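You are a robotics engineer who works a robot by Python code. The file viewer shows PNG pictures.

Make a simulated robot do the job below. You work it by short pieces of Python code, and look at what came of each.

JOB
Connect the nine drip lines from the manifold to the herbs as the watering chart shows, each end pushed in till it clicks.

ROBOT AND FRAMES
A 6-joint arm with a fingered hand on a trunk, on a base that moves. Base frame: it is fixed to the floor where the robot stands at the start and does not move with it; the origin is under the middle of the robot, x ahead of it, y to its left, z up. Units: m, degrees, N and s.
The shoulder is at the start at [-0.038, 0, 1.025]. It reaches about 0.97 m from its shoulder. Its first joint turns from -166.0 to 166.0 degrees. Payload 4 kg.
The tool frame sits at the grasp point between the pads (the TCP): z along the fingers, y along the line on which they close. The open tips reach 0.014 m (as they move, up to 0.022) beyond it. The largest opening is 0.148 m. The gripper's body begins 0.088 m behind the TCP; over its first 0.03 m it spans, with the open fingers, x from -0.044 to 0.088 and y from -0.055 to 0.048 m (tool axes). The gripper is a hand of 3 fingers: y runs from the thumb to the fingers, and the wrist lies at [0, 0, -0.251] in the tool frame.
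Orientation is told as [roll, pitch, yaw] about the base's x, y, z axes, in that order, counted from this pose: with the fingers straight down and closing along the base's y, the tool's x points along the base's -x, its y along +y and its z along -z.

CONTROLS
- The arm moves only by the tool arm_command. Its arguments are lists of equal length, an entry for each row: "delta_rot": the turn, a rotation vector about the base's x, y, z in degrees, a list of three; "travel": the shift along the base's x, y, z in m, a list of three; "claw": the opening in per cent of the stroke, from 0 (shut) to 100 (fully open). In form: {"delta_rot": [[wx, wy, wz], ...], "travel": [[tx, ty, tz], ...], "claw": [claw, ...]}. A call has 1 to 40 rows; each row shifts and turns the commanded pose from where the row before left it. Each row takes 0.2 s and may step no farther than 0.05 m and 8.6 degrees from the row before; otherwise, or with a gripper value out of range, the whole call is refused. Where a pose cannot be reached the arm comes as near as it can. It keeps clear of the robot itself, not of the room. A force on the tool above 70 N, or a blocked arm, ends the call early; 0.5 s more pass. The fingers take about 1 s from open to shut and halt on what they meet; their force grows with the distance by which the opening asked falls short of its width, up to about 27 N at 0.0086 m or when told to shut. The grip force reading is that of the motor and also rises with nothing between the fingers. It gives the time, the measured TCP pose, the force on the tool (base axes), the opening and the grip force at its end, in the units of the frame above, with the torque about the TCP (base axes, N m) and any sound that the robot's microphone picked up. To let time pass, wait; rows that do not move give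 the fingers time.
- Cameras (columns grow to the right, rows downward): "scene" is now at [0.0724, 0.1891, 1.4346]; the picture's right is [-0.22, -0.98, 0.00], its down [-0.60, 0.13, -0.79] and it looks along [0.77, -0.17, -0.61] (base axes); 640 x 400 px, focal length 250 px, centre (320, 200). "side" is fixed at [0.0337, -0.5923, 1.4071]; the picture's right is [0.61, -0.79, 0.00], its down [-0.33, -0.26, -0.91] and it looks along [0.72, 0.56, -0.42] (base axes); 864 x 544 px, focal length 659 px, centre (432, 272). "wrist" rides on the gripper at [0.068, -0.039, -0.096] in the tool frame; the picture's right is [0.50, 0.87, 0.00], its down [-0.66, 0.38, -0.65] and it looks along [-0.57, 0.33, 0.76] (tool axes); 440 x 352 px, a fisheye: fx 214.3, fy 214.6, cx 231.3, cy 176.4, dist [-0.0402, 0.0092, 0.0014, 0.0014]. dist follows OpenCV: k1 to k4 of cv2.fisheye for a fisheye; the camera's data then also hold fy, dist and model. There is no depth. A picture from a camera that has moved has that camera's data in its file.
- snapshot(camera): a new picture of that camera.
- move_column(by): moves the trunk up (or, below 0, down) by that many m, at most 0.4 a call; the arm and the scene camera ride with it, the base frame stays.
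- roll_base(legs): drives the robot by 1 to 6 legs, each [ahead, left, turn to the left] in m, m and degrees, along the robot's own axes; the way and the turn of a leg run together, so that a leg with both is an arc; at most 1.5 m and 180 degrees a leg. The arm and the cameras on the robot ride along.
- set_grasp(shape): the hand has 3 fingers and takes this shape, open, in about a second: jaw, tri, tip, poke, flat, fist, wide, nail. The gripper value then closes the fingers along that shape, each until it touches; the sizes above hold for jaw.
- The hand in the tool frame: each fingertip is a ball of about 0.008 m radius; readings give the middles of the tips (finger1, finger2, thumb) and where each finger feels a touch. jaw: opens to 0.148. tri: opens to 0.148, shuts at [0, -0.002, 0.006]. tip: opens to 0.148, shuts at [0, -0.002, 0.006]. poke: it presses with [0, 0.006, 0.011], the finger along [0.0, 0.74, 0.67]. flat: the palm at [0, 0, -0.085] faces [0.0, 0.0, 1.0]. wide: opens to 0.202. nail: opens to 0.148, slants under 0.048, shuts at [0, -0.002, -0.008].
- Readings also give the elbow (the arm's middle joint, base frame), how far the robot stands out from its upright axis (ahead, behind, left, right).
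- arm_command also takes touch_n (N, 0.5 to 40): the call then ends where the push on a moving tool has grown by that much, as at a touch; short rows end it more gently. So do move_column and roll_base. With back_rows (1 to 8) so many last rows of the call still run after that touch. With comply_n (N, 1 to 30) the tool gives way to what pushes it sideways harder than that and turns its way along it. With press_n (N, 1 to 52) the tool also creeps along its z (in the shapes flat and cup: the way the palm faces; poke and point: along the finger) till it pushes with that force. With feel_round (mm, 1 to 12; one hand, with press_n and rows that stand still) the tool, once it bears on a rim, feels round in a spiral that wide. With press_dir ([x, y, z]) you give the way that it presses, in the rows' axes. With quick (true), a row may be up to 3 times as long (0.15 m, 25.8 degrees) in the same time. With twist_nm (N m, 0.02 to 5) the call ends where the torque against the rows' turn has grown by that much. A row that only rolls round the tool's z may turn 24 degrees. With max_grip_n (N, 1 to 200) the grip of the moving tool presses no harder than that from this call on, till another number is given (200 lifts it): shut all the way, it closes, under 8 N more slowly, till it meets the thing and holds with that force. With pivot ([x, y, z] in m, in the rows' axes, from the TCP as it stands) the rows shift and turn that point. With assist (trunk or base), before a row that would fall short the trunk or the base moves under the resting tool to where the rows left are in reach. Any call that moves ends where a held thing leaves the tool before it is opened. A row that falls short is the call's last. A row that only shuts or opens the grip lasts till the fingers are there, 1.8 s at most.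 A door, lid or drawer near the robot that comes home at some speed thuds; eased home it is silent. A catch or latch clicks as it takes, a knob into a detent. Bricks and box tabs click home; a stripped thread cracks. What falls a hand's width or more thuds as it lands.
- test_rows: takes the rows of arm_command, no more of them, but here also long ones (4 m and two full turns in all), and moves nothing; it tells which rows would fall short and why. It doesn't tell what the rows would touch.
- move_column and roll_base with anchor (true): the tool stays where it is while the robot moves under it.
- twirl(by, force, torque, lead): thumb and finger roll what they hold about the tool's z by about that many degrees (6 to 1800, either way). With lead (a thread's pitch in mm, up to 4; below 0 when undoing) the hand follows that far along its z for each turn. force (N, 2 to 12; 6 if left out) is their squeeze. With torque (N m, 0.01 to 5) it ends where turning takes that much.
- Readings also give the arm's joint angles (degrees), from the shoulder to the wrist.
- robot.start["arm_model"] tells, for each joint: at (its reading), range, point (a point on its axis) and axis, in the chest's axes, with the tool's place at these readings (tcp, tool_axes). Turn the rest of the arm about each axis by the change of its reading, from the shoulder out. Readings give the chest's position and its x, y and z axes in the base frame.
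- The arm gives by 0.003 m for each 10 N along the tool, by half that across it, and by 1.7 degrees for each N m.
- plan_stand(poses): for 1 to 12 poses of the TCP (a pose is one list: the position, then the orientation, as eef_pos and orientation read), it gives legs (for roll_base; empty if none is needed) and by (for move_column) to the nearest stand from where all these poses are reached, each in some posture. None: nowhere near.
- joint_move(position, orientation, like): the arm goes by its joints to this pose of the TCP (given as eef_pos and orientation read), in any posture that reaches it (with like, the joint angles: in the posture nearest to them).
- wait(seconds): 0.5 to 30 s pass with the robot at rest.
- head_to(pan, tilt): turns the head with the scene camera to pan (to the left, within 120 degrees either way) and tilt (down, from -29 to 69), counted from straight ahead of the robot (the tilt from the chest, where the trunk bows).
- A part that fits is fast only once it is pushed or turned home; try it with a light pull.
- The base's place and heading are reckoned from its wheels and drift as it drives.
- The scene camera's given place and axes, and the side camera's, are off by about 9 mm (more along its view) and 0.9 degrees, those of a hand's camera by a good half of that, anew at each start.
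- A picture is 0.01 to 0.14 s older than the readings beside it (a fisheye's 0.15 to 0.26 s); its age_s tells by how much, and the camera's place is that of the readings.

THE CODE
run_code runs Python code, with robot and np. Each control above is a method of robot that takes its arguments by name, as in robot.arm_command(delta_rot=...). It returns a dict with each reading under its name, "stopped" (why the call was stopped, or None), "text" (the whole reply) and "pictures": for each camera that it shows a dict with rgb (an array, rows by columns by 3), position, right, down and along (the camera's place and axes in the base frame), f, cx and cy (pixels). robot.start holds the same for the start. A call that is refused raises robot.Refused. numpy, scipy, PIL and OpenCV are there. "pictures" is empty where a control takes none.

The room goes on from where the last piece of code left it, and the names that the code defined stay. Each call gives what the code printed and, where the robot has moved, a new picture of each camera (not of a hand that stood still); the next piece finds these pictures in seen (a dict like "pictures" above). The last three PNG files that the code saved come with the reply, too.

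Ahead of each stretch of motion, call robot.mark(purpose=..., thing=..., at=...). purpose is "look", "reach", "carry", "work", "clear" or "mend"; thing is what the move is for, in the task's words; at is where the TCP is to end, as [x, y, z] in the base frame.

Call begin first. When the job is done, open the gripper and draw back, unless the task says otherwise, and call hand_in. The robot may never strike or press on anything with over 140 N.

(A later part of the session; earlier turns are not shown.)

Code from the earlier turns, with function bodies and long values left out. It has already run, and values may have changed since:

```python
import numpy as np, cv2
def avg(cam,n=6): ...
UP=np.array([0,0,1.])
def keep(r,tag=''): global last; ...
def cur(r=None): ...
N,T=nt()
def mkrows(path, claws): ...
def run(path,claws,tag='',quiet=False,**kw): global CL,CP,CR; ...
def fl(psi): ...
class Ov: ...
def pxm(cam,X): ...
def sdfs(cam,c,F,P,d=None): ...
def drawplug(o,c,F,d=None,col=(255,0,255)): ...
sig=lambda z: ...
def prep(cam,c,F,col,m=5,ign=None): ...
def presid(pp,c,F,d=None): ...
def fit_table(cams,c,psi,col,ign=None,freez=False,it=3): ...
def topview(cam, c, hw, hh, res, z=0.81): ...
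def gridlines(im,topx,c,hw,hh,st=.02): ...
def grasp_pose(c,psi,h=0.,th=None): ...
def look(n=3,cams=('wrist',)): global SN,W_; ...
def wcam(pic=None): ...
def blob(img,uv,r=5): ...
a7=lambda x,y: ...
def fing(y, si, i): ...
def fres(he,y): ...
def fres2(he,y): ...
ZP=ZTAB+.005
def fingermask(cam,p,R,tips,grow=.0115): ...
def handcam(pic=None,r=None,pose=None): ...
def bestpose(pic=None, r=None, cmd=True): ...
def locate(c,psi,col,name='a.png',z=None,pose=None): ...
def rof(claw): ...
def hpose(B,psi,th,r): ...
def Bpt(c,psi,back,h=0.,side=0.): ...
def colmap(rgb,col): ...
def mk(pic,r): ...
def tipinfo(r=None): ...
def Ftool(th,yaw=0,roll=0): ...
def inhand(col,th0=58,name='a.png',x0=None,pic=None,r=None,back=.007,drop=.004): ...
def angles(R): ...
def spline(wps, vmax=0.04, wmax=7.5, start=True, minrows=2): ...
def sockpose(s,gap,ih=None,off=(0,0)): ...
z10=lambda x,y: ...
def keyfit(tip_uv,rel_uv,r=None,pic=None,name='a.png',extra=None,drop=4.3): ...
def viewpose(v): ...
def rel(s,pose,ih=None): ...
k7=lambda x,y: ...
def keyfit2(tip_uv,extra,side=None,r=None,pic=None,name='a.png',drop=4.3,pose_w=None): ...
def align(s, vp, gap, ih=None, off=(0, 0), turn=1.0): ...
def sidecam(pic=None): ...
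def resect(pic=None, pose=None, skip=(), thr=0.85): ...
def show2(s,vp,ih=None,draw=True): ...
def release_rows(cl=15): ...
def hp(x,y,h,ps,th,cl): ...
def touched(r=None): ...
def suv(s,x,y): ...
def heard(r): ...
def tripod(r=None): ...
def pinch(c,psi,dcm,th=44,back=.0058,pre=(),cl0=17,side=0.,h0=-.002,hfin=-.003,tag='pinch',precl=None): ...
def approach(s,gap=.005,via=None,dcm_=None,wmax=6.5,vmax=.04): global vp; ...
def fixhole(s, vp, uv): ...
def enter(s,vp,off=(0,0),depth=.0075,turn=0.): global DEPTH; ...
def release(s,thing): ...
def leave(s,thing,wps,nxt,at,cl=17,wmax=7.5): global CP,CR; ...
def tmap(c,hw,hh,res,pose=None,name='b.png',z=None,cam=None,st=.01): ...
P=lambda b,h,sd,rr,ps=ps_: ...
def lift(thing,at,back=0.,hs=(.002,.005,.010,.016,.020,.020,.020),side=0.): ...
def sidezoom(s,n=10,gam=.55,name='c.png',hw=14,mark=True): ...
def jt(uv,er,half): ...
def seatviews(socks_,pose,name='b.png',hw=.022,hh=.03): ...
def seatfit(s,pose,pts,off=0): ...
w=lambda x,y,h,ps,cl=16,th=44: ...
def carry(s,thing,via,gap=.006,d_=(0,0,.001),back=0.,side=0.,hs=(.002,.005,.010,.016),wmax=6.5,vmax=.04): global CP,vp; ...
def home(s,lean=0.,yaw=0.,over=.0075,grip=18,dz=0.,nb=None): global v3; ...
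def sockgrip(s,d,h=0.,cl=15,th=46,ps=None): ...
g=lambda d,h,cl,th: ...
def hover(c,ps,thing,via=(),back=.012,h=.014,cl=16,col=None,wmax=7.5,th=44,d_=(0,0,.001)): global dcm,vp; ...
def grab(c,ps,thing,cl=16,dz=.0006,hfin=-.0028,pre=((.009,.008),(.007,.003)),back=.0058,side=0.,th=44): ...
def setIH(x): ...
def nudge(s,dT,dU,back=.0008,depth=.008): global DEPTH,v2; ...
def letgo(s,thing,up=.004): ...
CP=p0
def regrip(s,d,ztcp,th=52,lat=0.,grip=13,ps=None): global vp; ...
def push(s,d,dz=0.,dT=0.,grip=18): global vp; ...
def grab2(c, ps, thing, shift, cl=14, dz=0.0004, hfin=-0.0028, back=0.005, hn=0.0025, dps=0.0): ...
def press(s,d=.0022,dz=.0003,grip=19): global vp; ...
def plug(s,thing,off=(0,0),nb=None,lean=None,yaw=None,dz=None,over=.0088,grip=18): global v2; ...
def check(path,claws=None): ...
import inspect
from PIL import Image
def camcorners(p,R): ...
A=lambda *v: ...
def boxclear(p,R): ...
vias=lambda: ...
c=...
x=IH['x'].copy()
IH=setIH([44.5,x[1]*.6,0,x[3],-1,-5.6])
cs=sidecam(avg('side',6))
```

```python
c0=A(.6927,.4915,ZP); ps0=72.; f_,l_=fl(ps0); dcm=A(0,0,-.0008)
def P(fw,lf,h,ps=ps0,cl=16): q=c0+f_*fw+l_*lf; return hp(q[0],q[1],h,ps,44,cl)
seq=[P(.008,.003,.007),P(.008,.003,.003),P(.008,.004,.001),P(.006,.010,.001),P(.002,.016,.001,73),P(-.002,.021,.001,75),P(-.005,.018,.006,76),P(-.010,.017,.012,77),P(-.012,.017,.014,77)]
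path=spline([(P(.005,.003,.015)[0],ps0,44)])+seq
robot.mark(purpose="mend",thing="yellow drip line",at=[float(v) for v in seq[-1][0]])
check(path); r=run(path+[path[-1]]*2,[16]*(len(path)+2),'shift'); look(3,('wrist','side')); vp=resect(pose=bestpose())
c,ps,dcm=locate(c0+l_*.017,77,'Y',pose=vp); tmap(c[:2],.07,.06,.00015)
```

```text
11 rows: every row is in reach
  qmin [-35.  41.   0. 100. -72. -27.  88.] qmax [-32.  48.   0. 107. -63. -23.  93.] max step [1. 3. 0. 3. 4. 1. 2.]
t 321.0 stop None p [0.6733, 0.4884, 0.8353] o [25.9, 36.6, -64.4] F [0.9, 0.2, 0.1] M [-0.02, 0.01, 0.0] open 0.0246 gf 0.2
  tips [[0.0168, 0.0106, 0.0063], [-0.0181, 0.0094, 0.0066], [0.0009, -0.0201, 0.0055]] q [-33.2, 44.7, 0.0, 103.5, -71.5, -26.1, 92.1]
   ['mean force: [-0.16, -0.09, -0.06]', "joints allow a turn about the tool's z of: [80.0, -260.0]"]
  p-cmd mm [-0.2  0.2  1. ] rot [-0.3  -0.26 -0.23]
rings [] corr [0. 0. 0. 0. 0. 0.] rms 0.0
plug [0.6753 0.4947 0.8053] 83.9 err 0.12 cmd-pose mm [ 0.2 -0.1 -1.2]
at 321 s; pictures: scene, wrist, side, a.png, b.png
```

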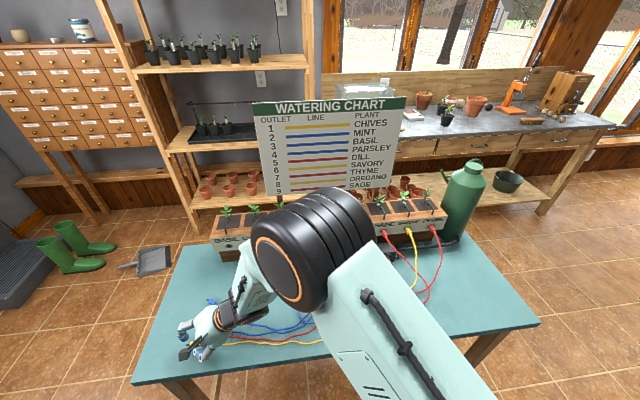

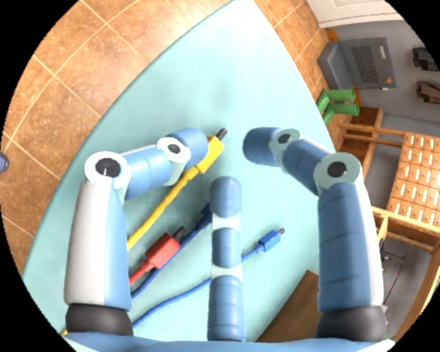

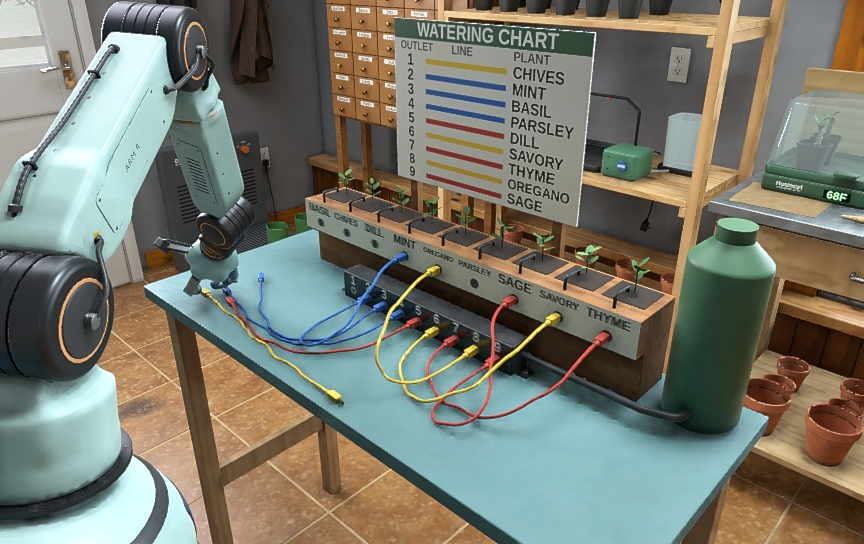

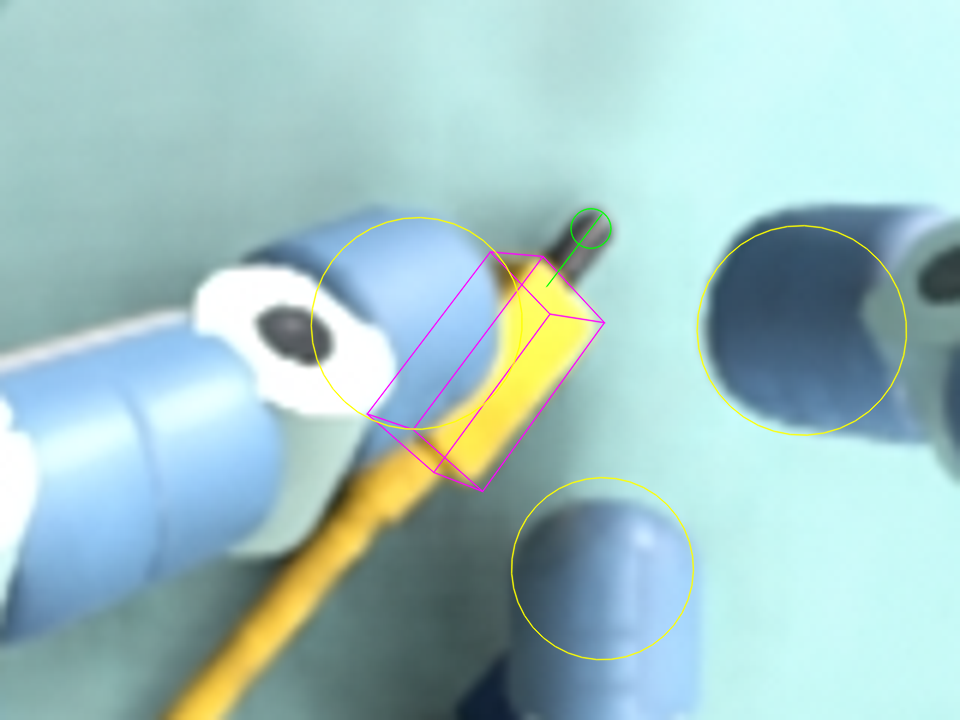

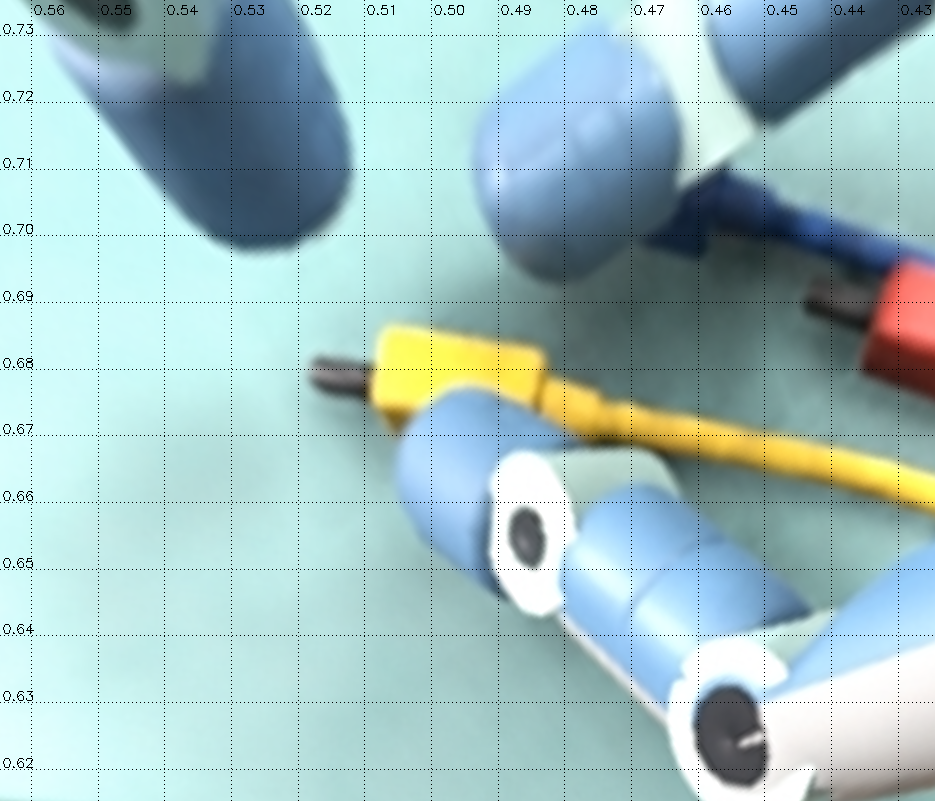

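```python
def pinch2(c,psi,d,pre,cl0=16,back=.006,h0=-.002,hfin=-.0028,th=44,f=5.5):
    path=list(pre); cl=[cl0]*len(path)
    Pp=lambda h,rr: hpose(Bpt(c,psi,back,h,0)+d,psi,th,rr)
    pf,Rg=Pp(hfin,.0162); p_=pf.copy(); p_[2]=Pp(h0,rof(cl0))[0][2]
    for k,c_ in ((-.6,cl0),(0,cl0),(.35,12),(.7,7),(1,2),(1,0),(1,0),(1,0),(1,0)):
        path.append((p_+(pf-p_)*k,Rg)); cl.append(c_)
    r=run(path,cl,'pinch',max_grip_n=f); tipinfo()
    look(3,('wrist',)); Ov(handcam(),(165,115,275,205),10).save('a.png'); return touched()
def grab3(c,ps,thing,zs,shift=0.,dps=0.,cl=15,back=.006,hn=.0035,purpose="reach",f=5.5,dxy=.5):
    d=A(dcm[0]*dxy,dcm[1]*dxy,zs); f_,l_=fl(ps); c2=c+l_*shift; ps2=ps+dps
    robot.mark(purpose=purpose,thing=thing,at=[float(v) for v in hpose(Bpt(c2,ps2,back,-.003),ps2,44,.0162)[0]])
    Pq=lambda b,h,s,p=ps: hpose(Bpt(c,ps,b,h,s)+d,p,44,rof(cl))
    if shift:
        sg=np.sign(shift); gap=rof(cl)*.866-.01365
        pre=[Pq(back+.003,.009,sg*.001),Pq(back,hn+.001,sg*.002),Pq(back,hn,(shift+sg*gap)*.6,ps+dps/2),Pq(back,min(hn,.001),shift+sg*gap,ps2)]
    else: pre=[Pq(back+.003,.008,0),Pq(back+.001,.003,0)]
    print(pinch2(c2,ps2,d,pre,cl0=cl,back=back,f=f))
print(rof(15)*.866)
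grab3(c,82.8,"yellow drip line",-.0006,shift=.007,dps=2.,purpose="mend")
```

```text
0.0165406
t 324.3 stop None p [0.6673, 0.4908, 0.8194] o [25.7, 37.0, -57.0] F [-1.1, -1.0, 4.0] M [-0.02, 0.03, -0.03] open 0.0166 gf 5.3
  tips [[0.0068, 0.0037, 0.0023], [-0.0081, 0.0073, 0.0027], [-0.0003, -0.0139, 0.0048]] q [-31.8, 47.9, 0.0, 99.7, -83.8, -29.9, 97.1]
   ['mean force: [-1.72, -0.29, 4.13]', 'touch: [-, [-0.0079, 0.0021, 0.0058], [-0.0029, -0.0099, 0.0045]]', "joints allow a turn about the tool's z of: [70.0, -270.0]"]
  p-cmd mm [-0.8 -0.4  3. ] rot [-0.02  0.06 -0.51]
    top u,l,z mm [7.7 0.2 2.3] height over table 22.8
    right u,l,z mm [ -3.4 -10.4   2.7] height over table 14.8
    left u,l,z mm [-7.2 11.9  4.8] height over table 10.7
    touch right [-5.8 -5.8  5.8] height 10.9
    touch left [-7.5  7.1  4.5] height 10.7
True
at 324 s; pictures: scene, wrist, side, a.png
```

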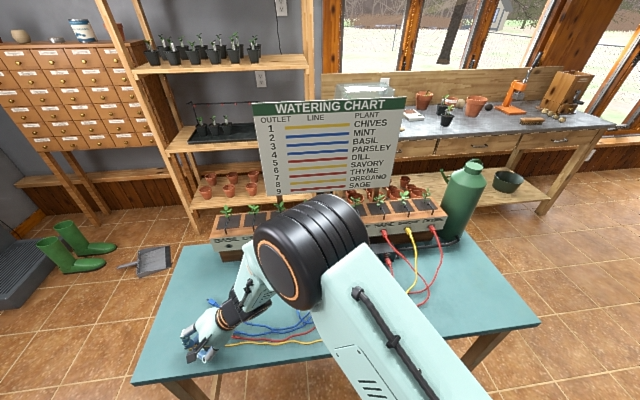

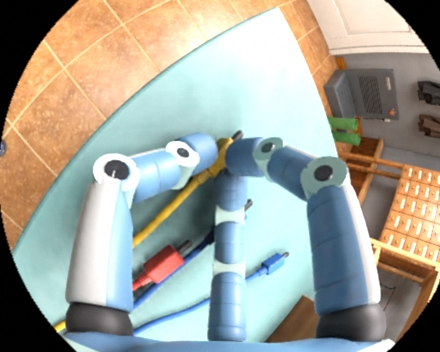

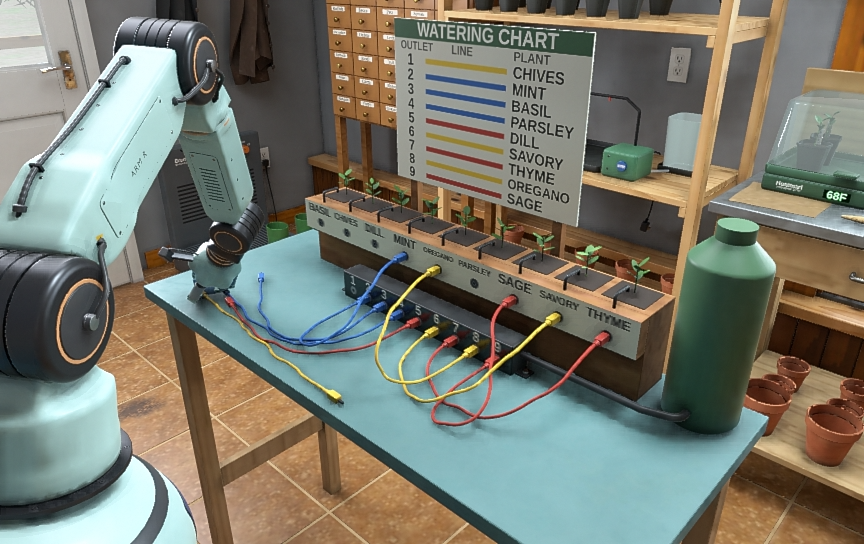

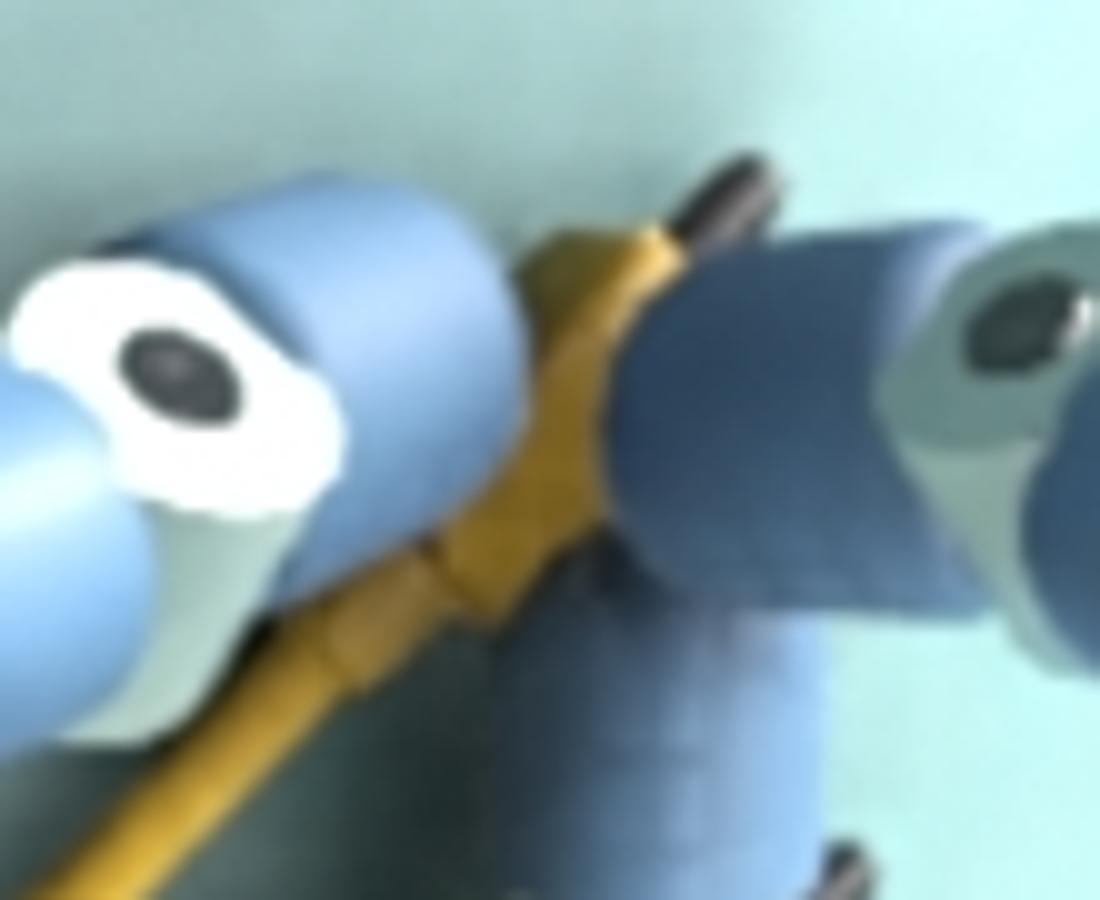

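```python
f_,l_=fl(82.8); c2=c+l_*.007; d=A(dcm[0]*.5,dcm[1]*.5,-.0004)
robot.mark(purpose="mend",thing="yellow drip line",at=[float(v) for v in CP])
pre=[hpose(Bpt(c2,84.8,.0056,0.0,0)+d,84.8,44,rof(14))]*2
print(pinch2(c2,84.8,d,pre,cl0=14,back=.0056))
```

```text
t 327.0 stop None p [0.6684, 0.4913, 0.8199] o [25.6, 37.0, -56.9] F [-1.1, 0.3, 1.2] M [-0.01, 0.05, -0.02] open 0.0158 gf 4.0
  tips [[0.009, 0.0058, 0.0039], [-0.0096, 0.007, 0.0042], [-0.0005, -0.0152, 0.0051]] q [-31.8, 47.9, 0.0, 99.5, -83.9, -29.8, 97.3]
   ['mean force: [-0.52, -0.37, 0.8]', 'touch: [-, [-0.0075, 0.0023, 0.0051], [-0.0029, -0.0105, 0.005]]', "joints allow a turn about the tool's z of: [70.0, -270.0]"]
  p-cmd mm [ 0.3 -0.3  3.3] rot [-0.06  0.12 -0.35]
    top u,l,z mm [10.7 -0.5  3.9] height over table 24.2
    right u,l,z mm [ -4.8 -10.9   4.2] height over table 13.2
    left u,l,z mm [-8.  12.9  5.1] height over table 10.4
    touch right [-5.3 -5.7  5.1] height 12.2
    touch left [-7.8  7.6  5. ] height 10.6
True
at 327 s; pictures: scene, wrist, side, a.png
```

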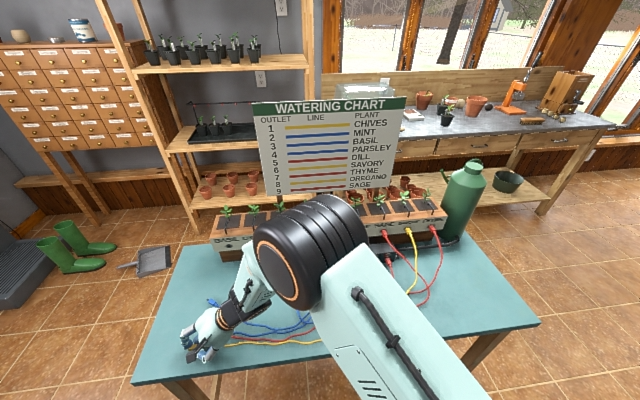

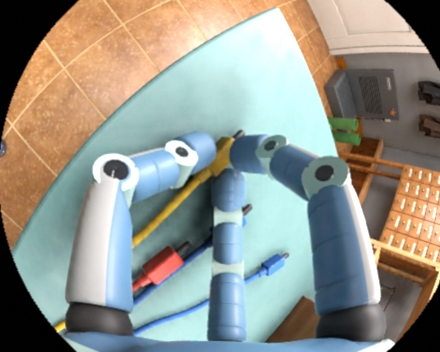

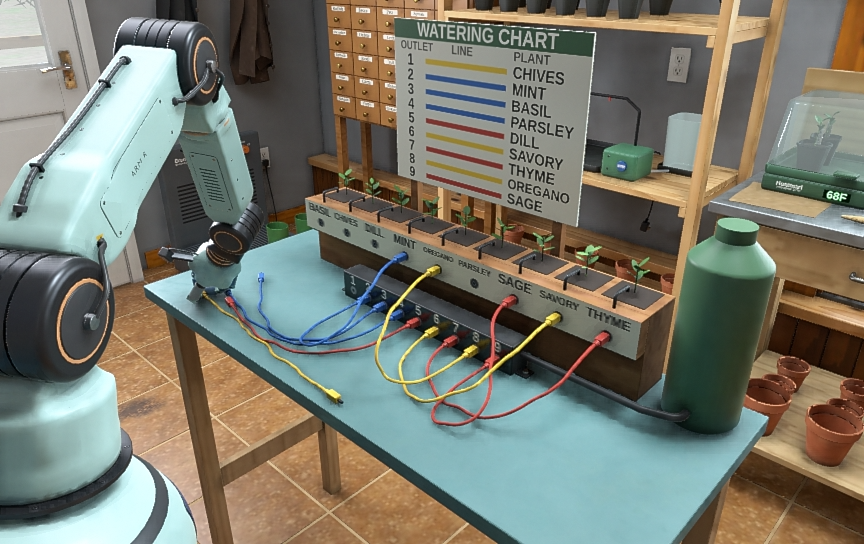

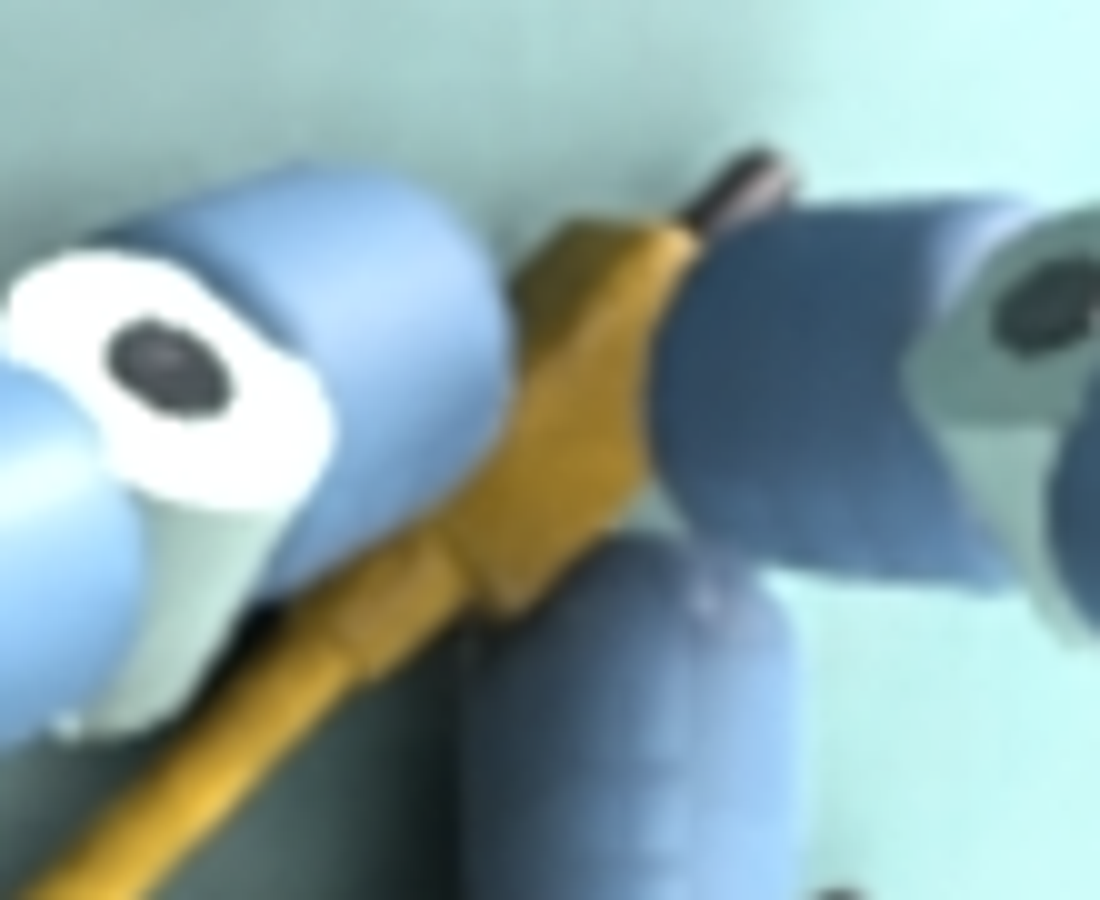

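```python
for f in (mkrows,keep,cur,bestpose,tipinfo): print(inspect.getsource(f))
print(last['text'])
print(CP,bestpose()[0],cur()[0])
IH=keyfit2(z10(762,182),[((1,1,1),z10(672,232)),((1,1,-1),z10(574,230)),((-1,-1,1),z10(515,605)),((-1,1,1),z10(442,522))],name='c.png',drop=5.5)
```

```text
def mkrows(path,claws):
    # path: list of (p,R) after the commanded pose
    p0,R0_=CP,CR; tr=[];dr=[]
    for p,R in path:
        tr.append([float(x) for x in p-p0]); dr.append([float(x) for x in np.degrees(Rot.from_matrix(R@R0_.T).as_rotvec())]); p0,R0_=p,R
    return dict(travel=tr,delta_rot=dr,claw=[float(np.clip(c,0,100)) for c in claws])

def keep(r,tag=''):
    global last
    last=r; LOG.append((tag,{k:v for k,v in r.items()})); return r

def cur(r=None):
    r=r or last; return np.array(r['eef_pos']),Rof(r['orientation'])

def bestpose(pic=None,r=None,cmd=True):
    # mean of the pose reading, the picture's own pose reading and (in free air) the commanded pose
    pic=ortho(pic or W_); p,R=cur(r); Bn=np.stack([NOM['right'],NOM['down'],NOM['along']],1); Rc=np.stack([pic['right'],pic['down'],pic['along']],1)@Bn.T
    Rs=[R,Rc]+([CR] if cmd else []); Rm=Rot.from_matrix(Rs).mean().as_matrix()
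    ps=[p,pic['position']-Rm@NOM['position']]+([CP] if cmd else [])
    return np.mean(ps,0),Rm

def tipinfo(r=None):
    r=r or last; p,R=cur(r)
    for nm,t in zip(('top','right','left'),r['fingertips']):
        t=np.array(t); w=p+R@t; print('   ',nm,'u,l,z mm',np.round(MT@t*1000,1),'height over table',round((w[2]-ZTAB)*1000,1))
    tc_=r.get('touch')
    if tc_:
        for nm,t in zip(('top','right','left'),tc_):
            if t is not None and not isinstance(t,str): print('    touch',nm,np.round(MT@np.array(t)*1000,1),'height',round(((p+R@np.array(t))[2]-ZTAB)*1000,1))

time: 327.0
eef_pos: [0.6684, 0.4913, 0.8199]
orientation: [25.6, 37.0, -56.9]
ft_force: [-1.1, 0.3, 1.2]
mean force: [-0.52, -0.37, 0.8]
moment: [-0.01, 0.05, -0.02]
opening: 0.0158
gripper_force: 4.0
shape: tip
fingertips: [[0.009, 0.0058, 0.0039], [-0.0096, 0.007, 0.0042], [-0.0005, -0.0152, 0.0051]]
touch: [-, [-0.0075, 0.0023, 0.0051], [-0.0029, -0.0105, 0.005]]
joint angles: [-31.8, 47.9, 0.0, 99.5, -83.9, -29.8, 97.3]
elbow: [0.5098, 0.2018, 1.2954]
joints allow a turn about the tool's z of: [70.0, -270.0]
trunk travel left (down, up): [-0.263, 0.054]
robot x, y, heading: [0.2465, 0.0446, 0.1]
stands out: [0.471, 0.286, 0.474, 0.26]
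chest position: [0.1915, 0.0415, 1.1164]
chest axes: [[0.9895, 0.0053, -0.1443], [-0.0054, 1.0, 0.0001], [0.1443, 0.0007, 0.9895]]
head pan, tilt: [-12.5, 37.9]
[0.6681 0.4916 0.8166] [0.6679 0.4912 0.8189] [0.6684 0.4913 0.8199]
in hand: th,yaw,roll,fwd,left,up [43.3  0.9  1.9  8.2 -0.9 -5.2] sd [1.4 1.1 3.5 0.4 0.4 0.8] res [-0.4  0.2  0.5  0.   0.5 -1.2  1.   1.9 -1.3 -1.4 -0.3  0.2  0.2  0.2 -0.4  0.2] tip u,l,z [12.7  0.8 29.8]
at 327 s; pictures: c.png
```

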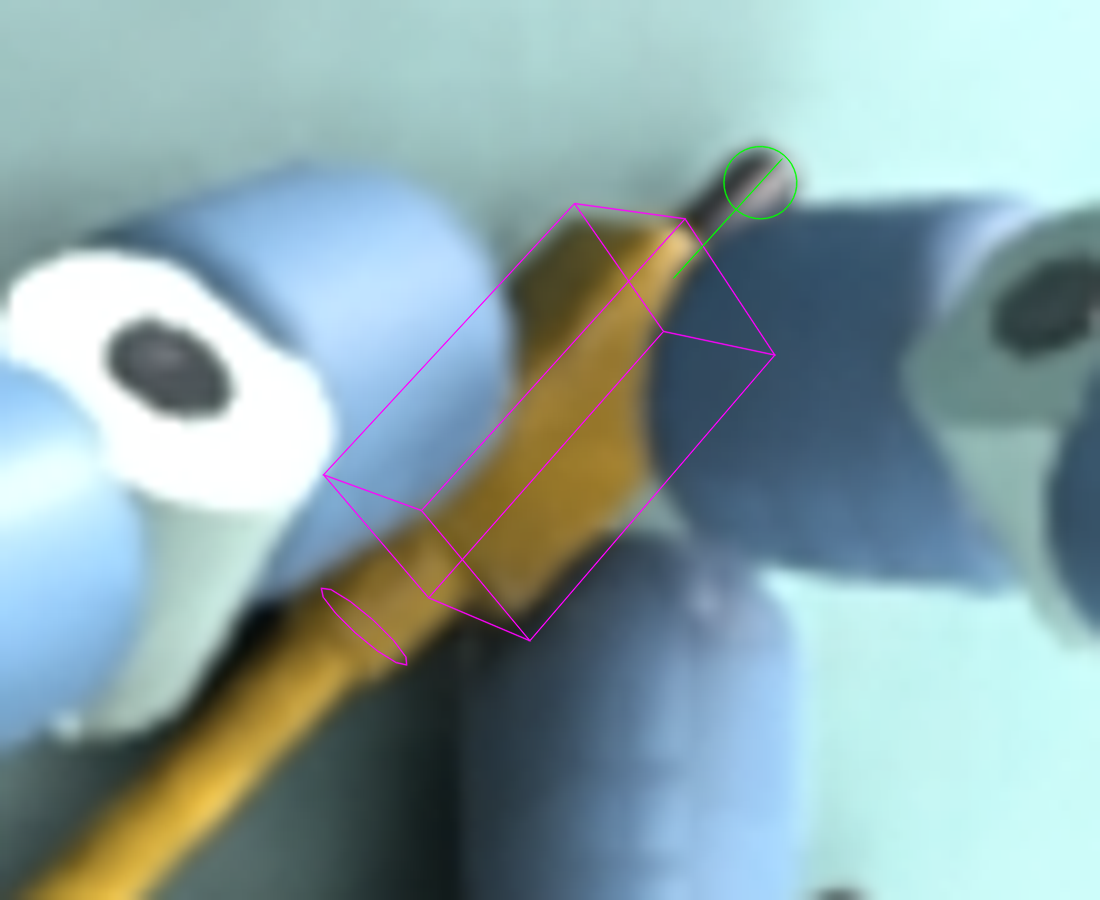

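```python
d=A(dcm[0]*.5,dcm[1]*.5,-.0024)
robot.mark(purpose="mend",thing="yellow drip line",at=[float(v) for v in CP])
pre=[hpose(Bpt(c2,84.8,b,h,0)+d,84.8,44,rof(14)) for b,h in ((.0054,.002),(.0044,0.))]
print(pinch2(c2,84.8,d,pre,cl0=14,back=.0042))
```

```text
t 330.1 stop None p [0.6674, 0.4937, 0.8186] o [25.5, 37.2, -57.0] F [-0.1, 0.9, 3.8] M [-0.01, 0.03, 0.02] open 0.0129 gf 5.7
  tips [[0.0063, 0.0034, 0.0016], [-0.0109, 0.0081, 0.0067], [0.0008, -0.0135, 0.0052]] q [-32.0, 48.3, 0.0, 99.3, -83.7, -29.8, 97.3]
   ['mean force: [-0.94, -0.26, 3.55]', 'touch: [[0.0012, 0.0056, 0.0109], [-0.008, 0.0036, 0.0055], [-0.0028, -0.0095, 0.0078]]', "joints allow a turn about the tool's z of: [70.0, -270.0]"]
  p-cmd mm [-0.8  0.8  4. ] rot [ 0.06  0.3  -0.39]
    top u,l,z mm [7.2 0.2 1.6] height over table 22.1
    right u,l,z mm [ -5.4 -12.5   6.7] height over table 9.7
    left u,l,z mm [-6.1 12.1  5.2] height over table 10.4
    touch top [ 3.8 -4.2 10.9] height 13.1
    touch right [-5.1 -7.1  5.5] height 10.7
    touch left [-7.2  6.8  7.8] height 7.7
True
at 330 s; pictures: scene, wrist, side, a.png
```

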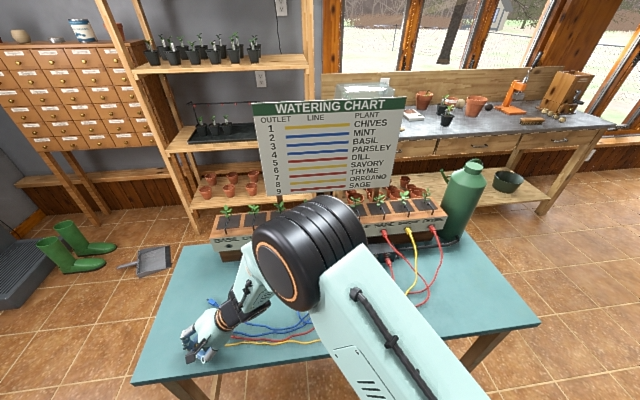

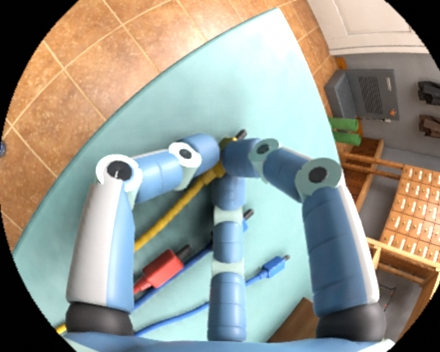

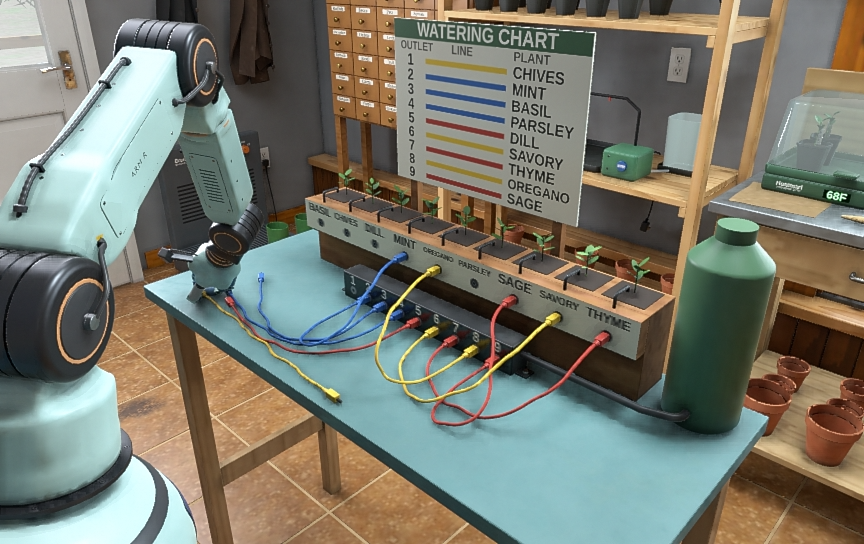

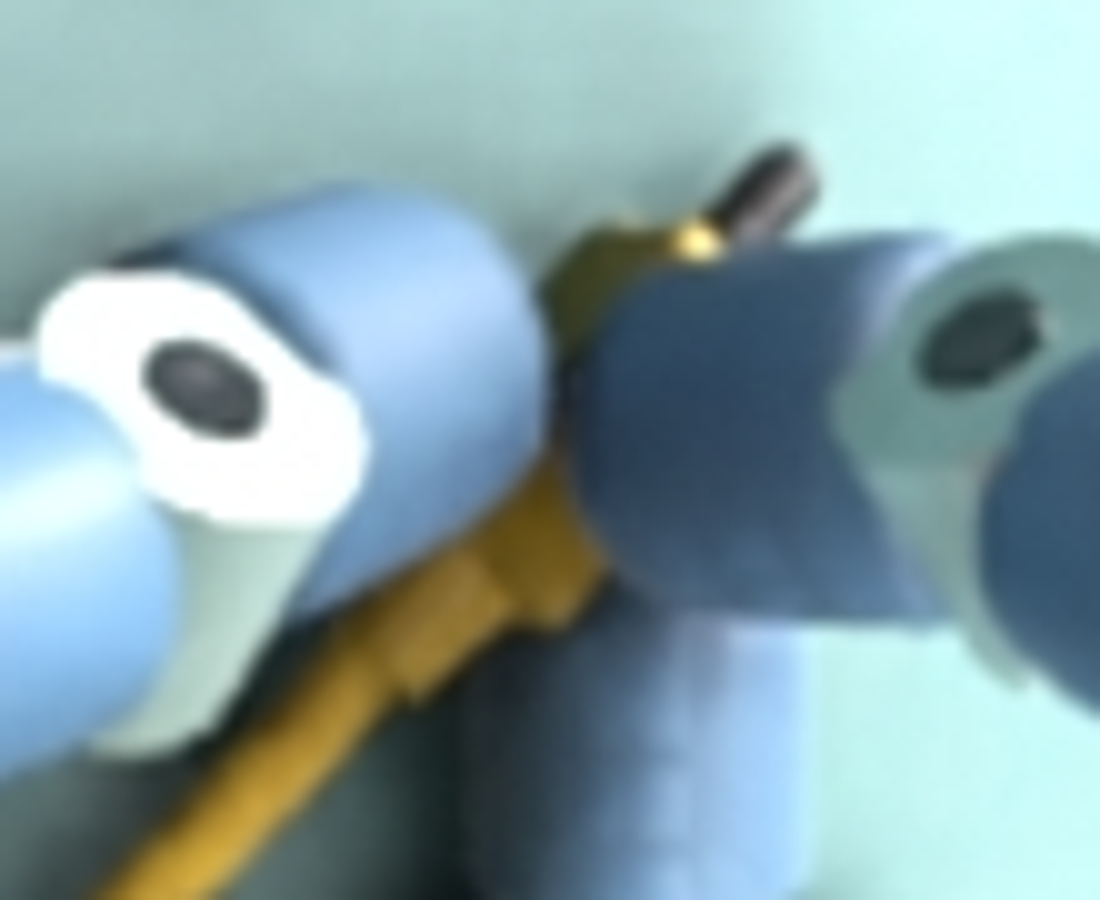

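```python
IH=keyfit2(z10(783,180),[((1,1,1),z10(697,232)),((1,1,-1),z10(598,236)),((-1,-1,1),z10(556,620)),((-1,1,1),z10(470,535))],name='c.png',drop=5.)
```

```text
in hand: th,yaw,roll,fwd,left,up [43.3  3.1  0.2  7.5 -1.  -3.6] sd [1.4 1.1 3.5 0.4 0.4 0.8] res [-0.3  0.2  0.2  0.3  0.3 -1.2  0.6  1.3 -1.  -1.4 -0.3  0.6  0.   0.1 -0.6  0.9] tip u,l,z [14.   0.5 29.5]
at 330 s; pictures: c.png
```

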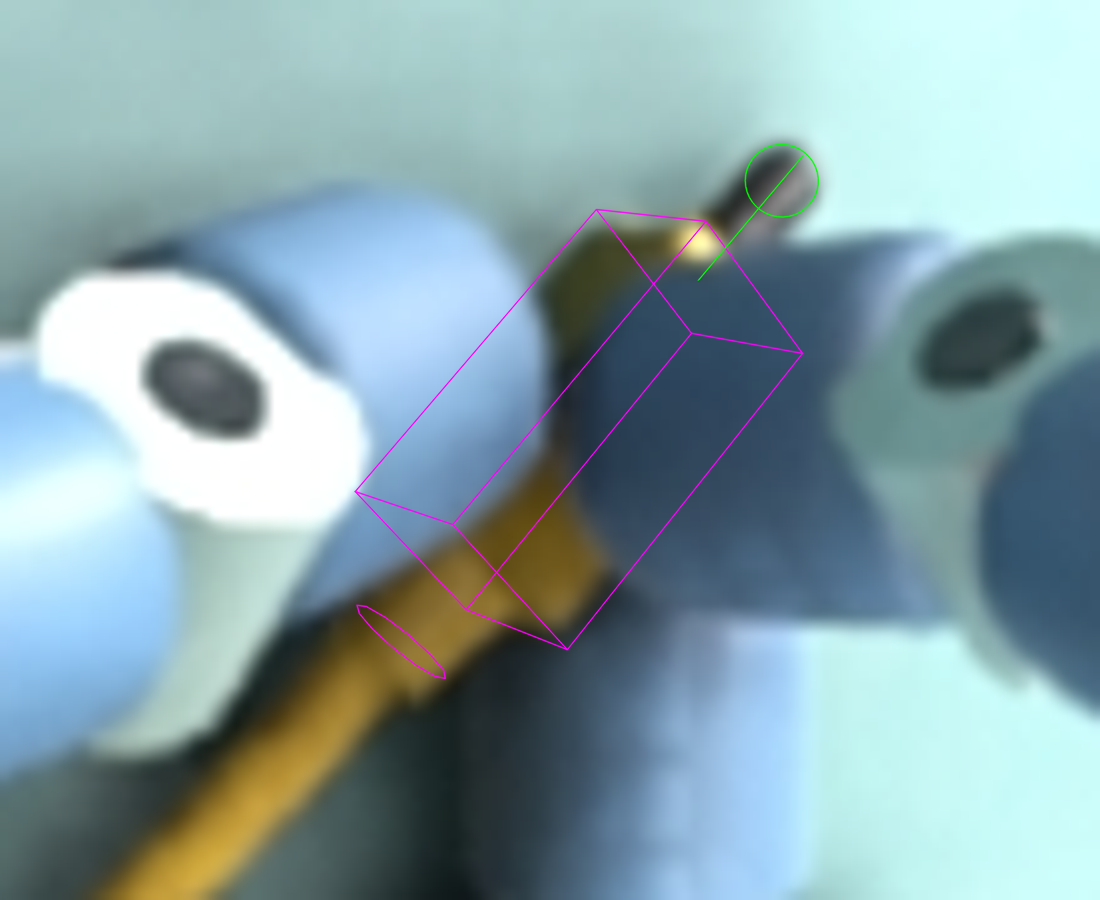

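```python
CP=CP+A(0,0,.0018)
x=IH['x'].copy(); IH=setIH([45.5,x[1]*.6,0,x[3],-1,-4.6])
carry('chives',"yellow drip line",lambda pg,ps,th:[(A(.695,.462,.878),66,45),(A(.775,.375,.922),29,46),(pg-N*.035+UP*.004,ps+6,th+.5)],back=.004,d_=(0,0,.0005),vmax=.034,hs=(.002,.005,.009,.015,.022))
```

```text
23 rows: every row is in reach
  qmin [-33.  32.   0.  92. -87. -31.  -4.] qmax [-32.  48.   0. 113.  91. -17. 100.] max step [ 1.  2.  0.  5. 15.  3. 10.]
t 335.2 stop None p [0.8659, 0.3179, 0.9195] o [27.0, 38.2, -148.0] F [0.5, -0.5, -0.1] M [0.02, -0.01, -0.02] open 0.0138 gf 3.0
  tips [[0.0084, 0.0048, 0.0042], [-0.0117, 0.0067, 0.0069], [0.0, -0.0142, 0.005]] q [-32.4, 40.7, 0.0, 92.1, 91.0, -30.6, -4.0]
   ['mean force: [-0.34, -0.3, -0.51]', 'touch: [-, [-0.0094, 0.0015, 0.0064], [-0.0036, -0.0086, 0.0054]]', "joints allow a turn about the tool's z of: [170.0, -170.0]"]
  p-cmd mm [-0.7  0.6 -0.7] rot [ 0.01 -0.06 -0.29]
    top u,l,z mm [9.7 0.  4.2] height over table 123.2
    right u,l,z mm [ -6.8 -11.7   6.9] height over table 109.5
    left u,l,z mm [-7.1 12.3  5. ] height over table 110.6
    touch right [-7.4 -6.   6.4] height 109.4
    touch left [-7.4  5.6  5.4] height 110.1
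rings ['chives', 'dill'] corr [-0.04 -0.01  0.09  0.53 -1.36  0.5 ] rms 0.73
chives tip: gap 6.6 right 1.4 up 1.0 mm; axis right 0.1 up 0.1 deg
wrist origin (185, 95) x10; side origin (np.int64(316), np.int64(212)) x20 from column 900
at 335 s; pictures: scene, wrist, side, b.png, a.png, c.png
```

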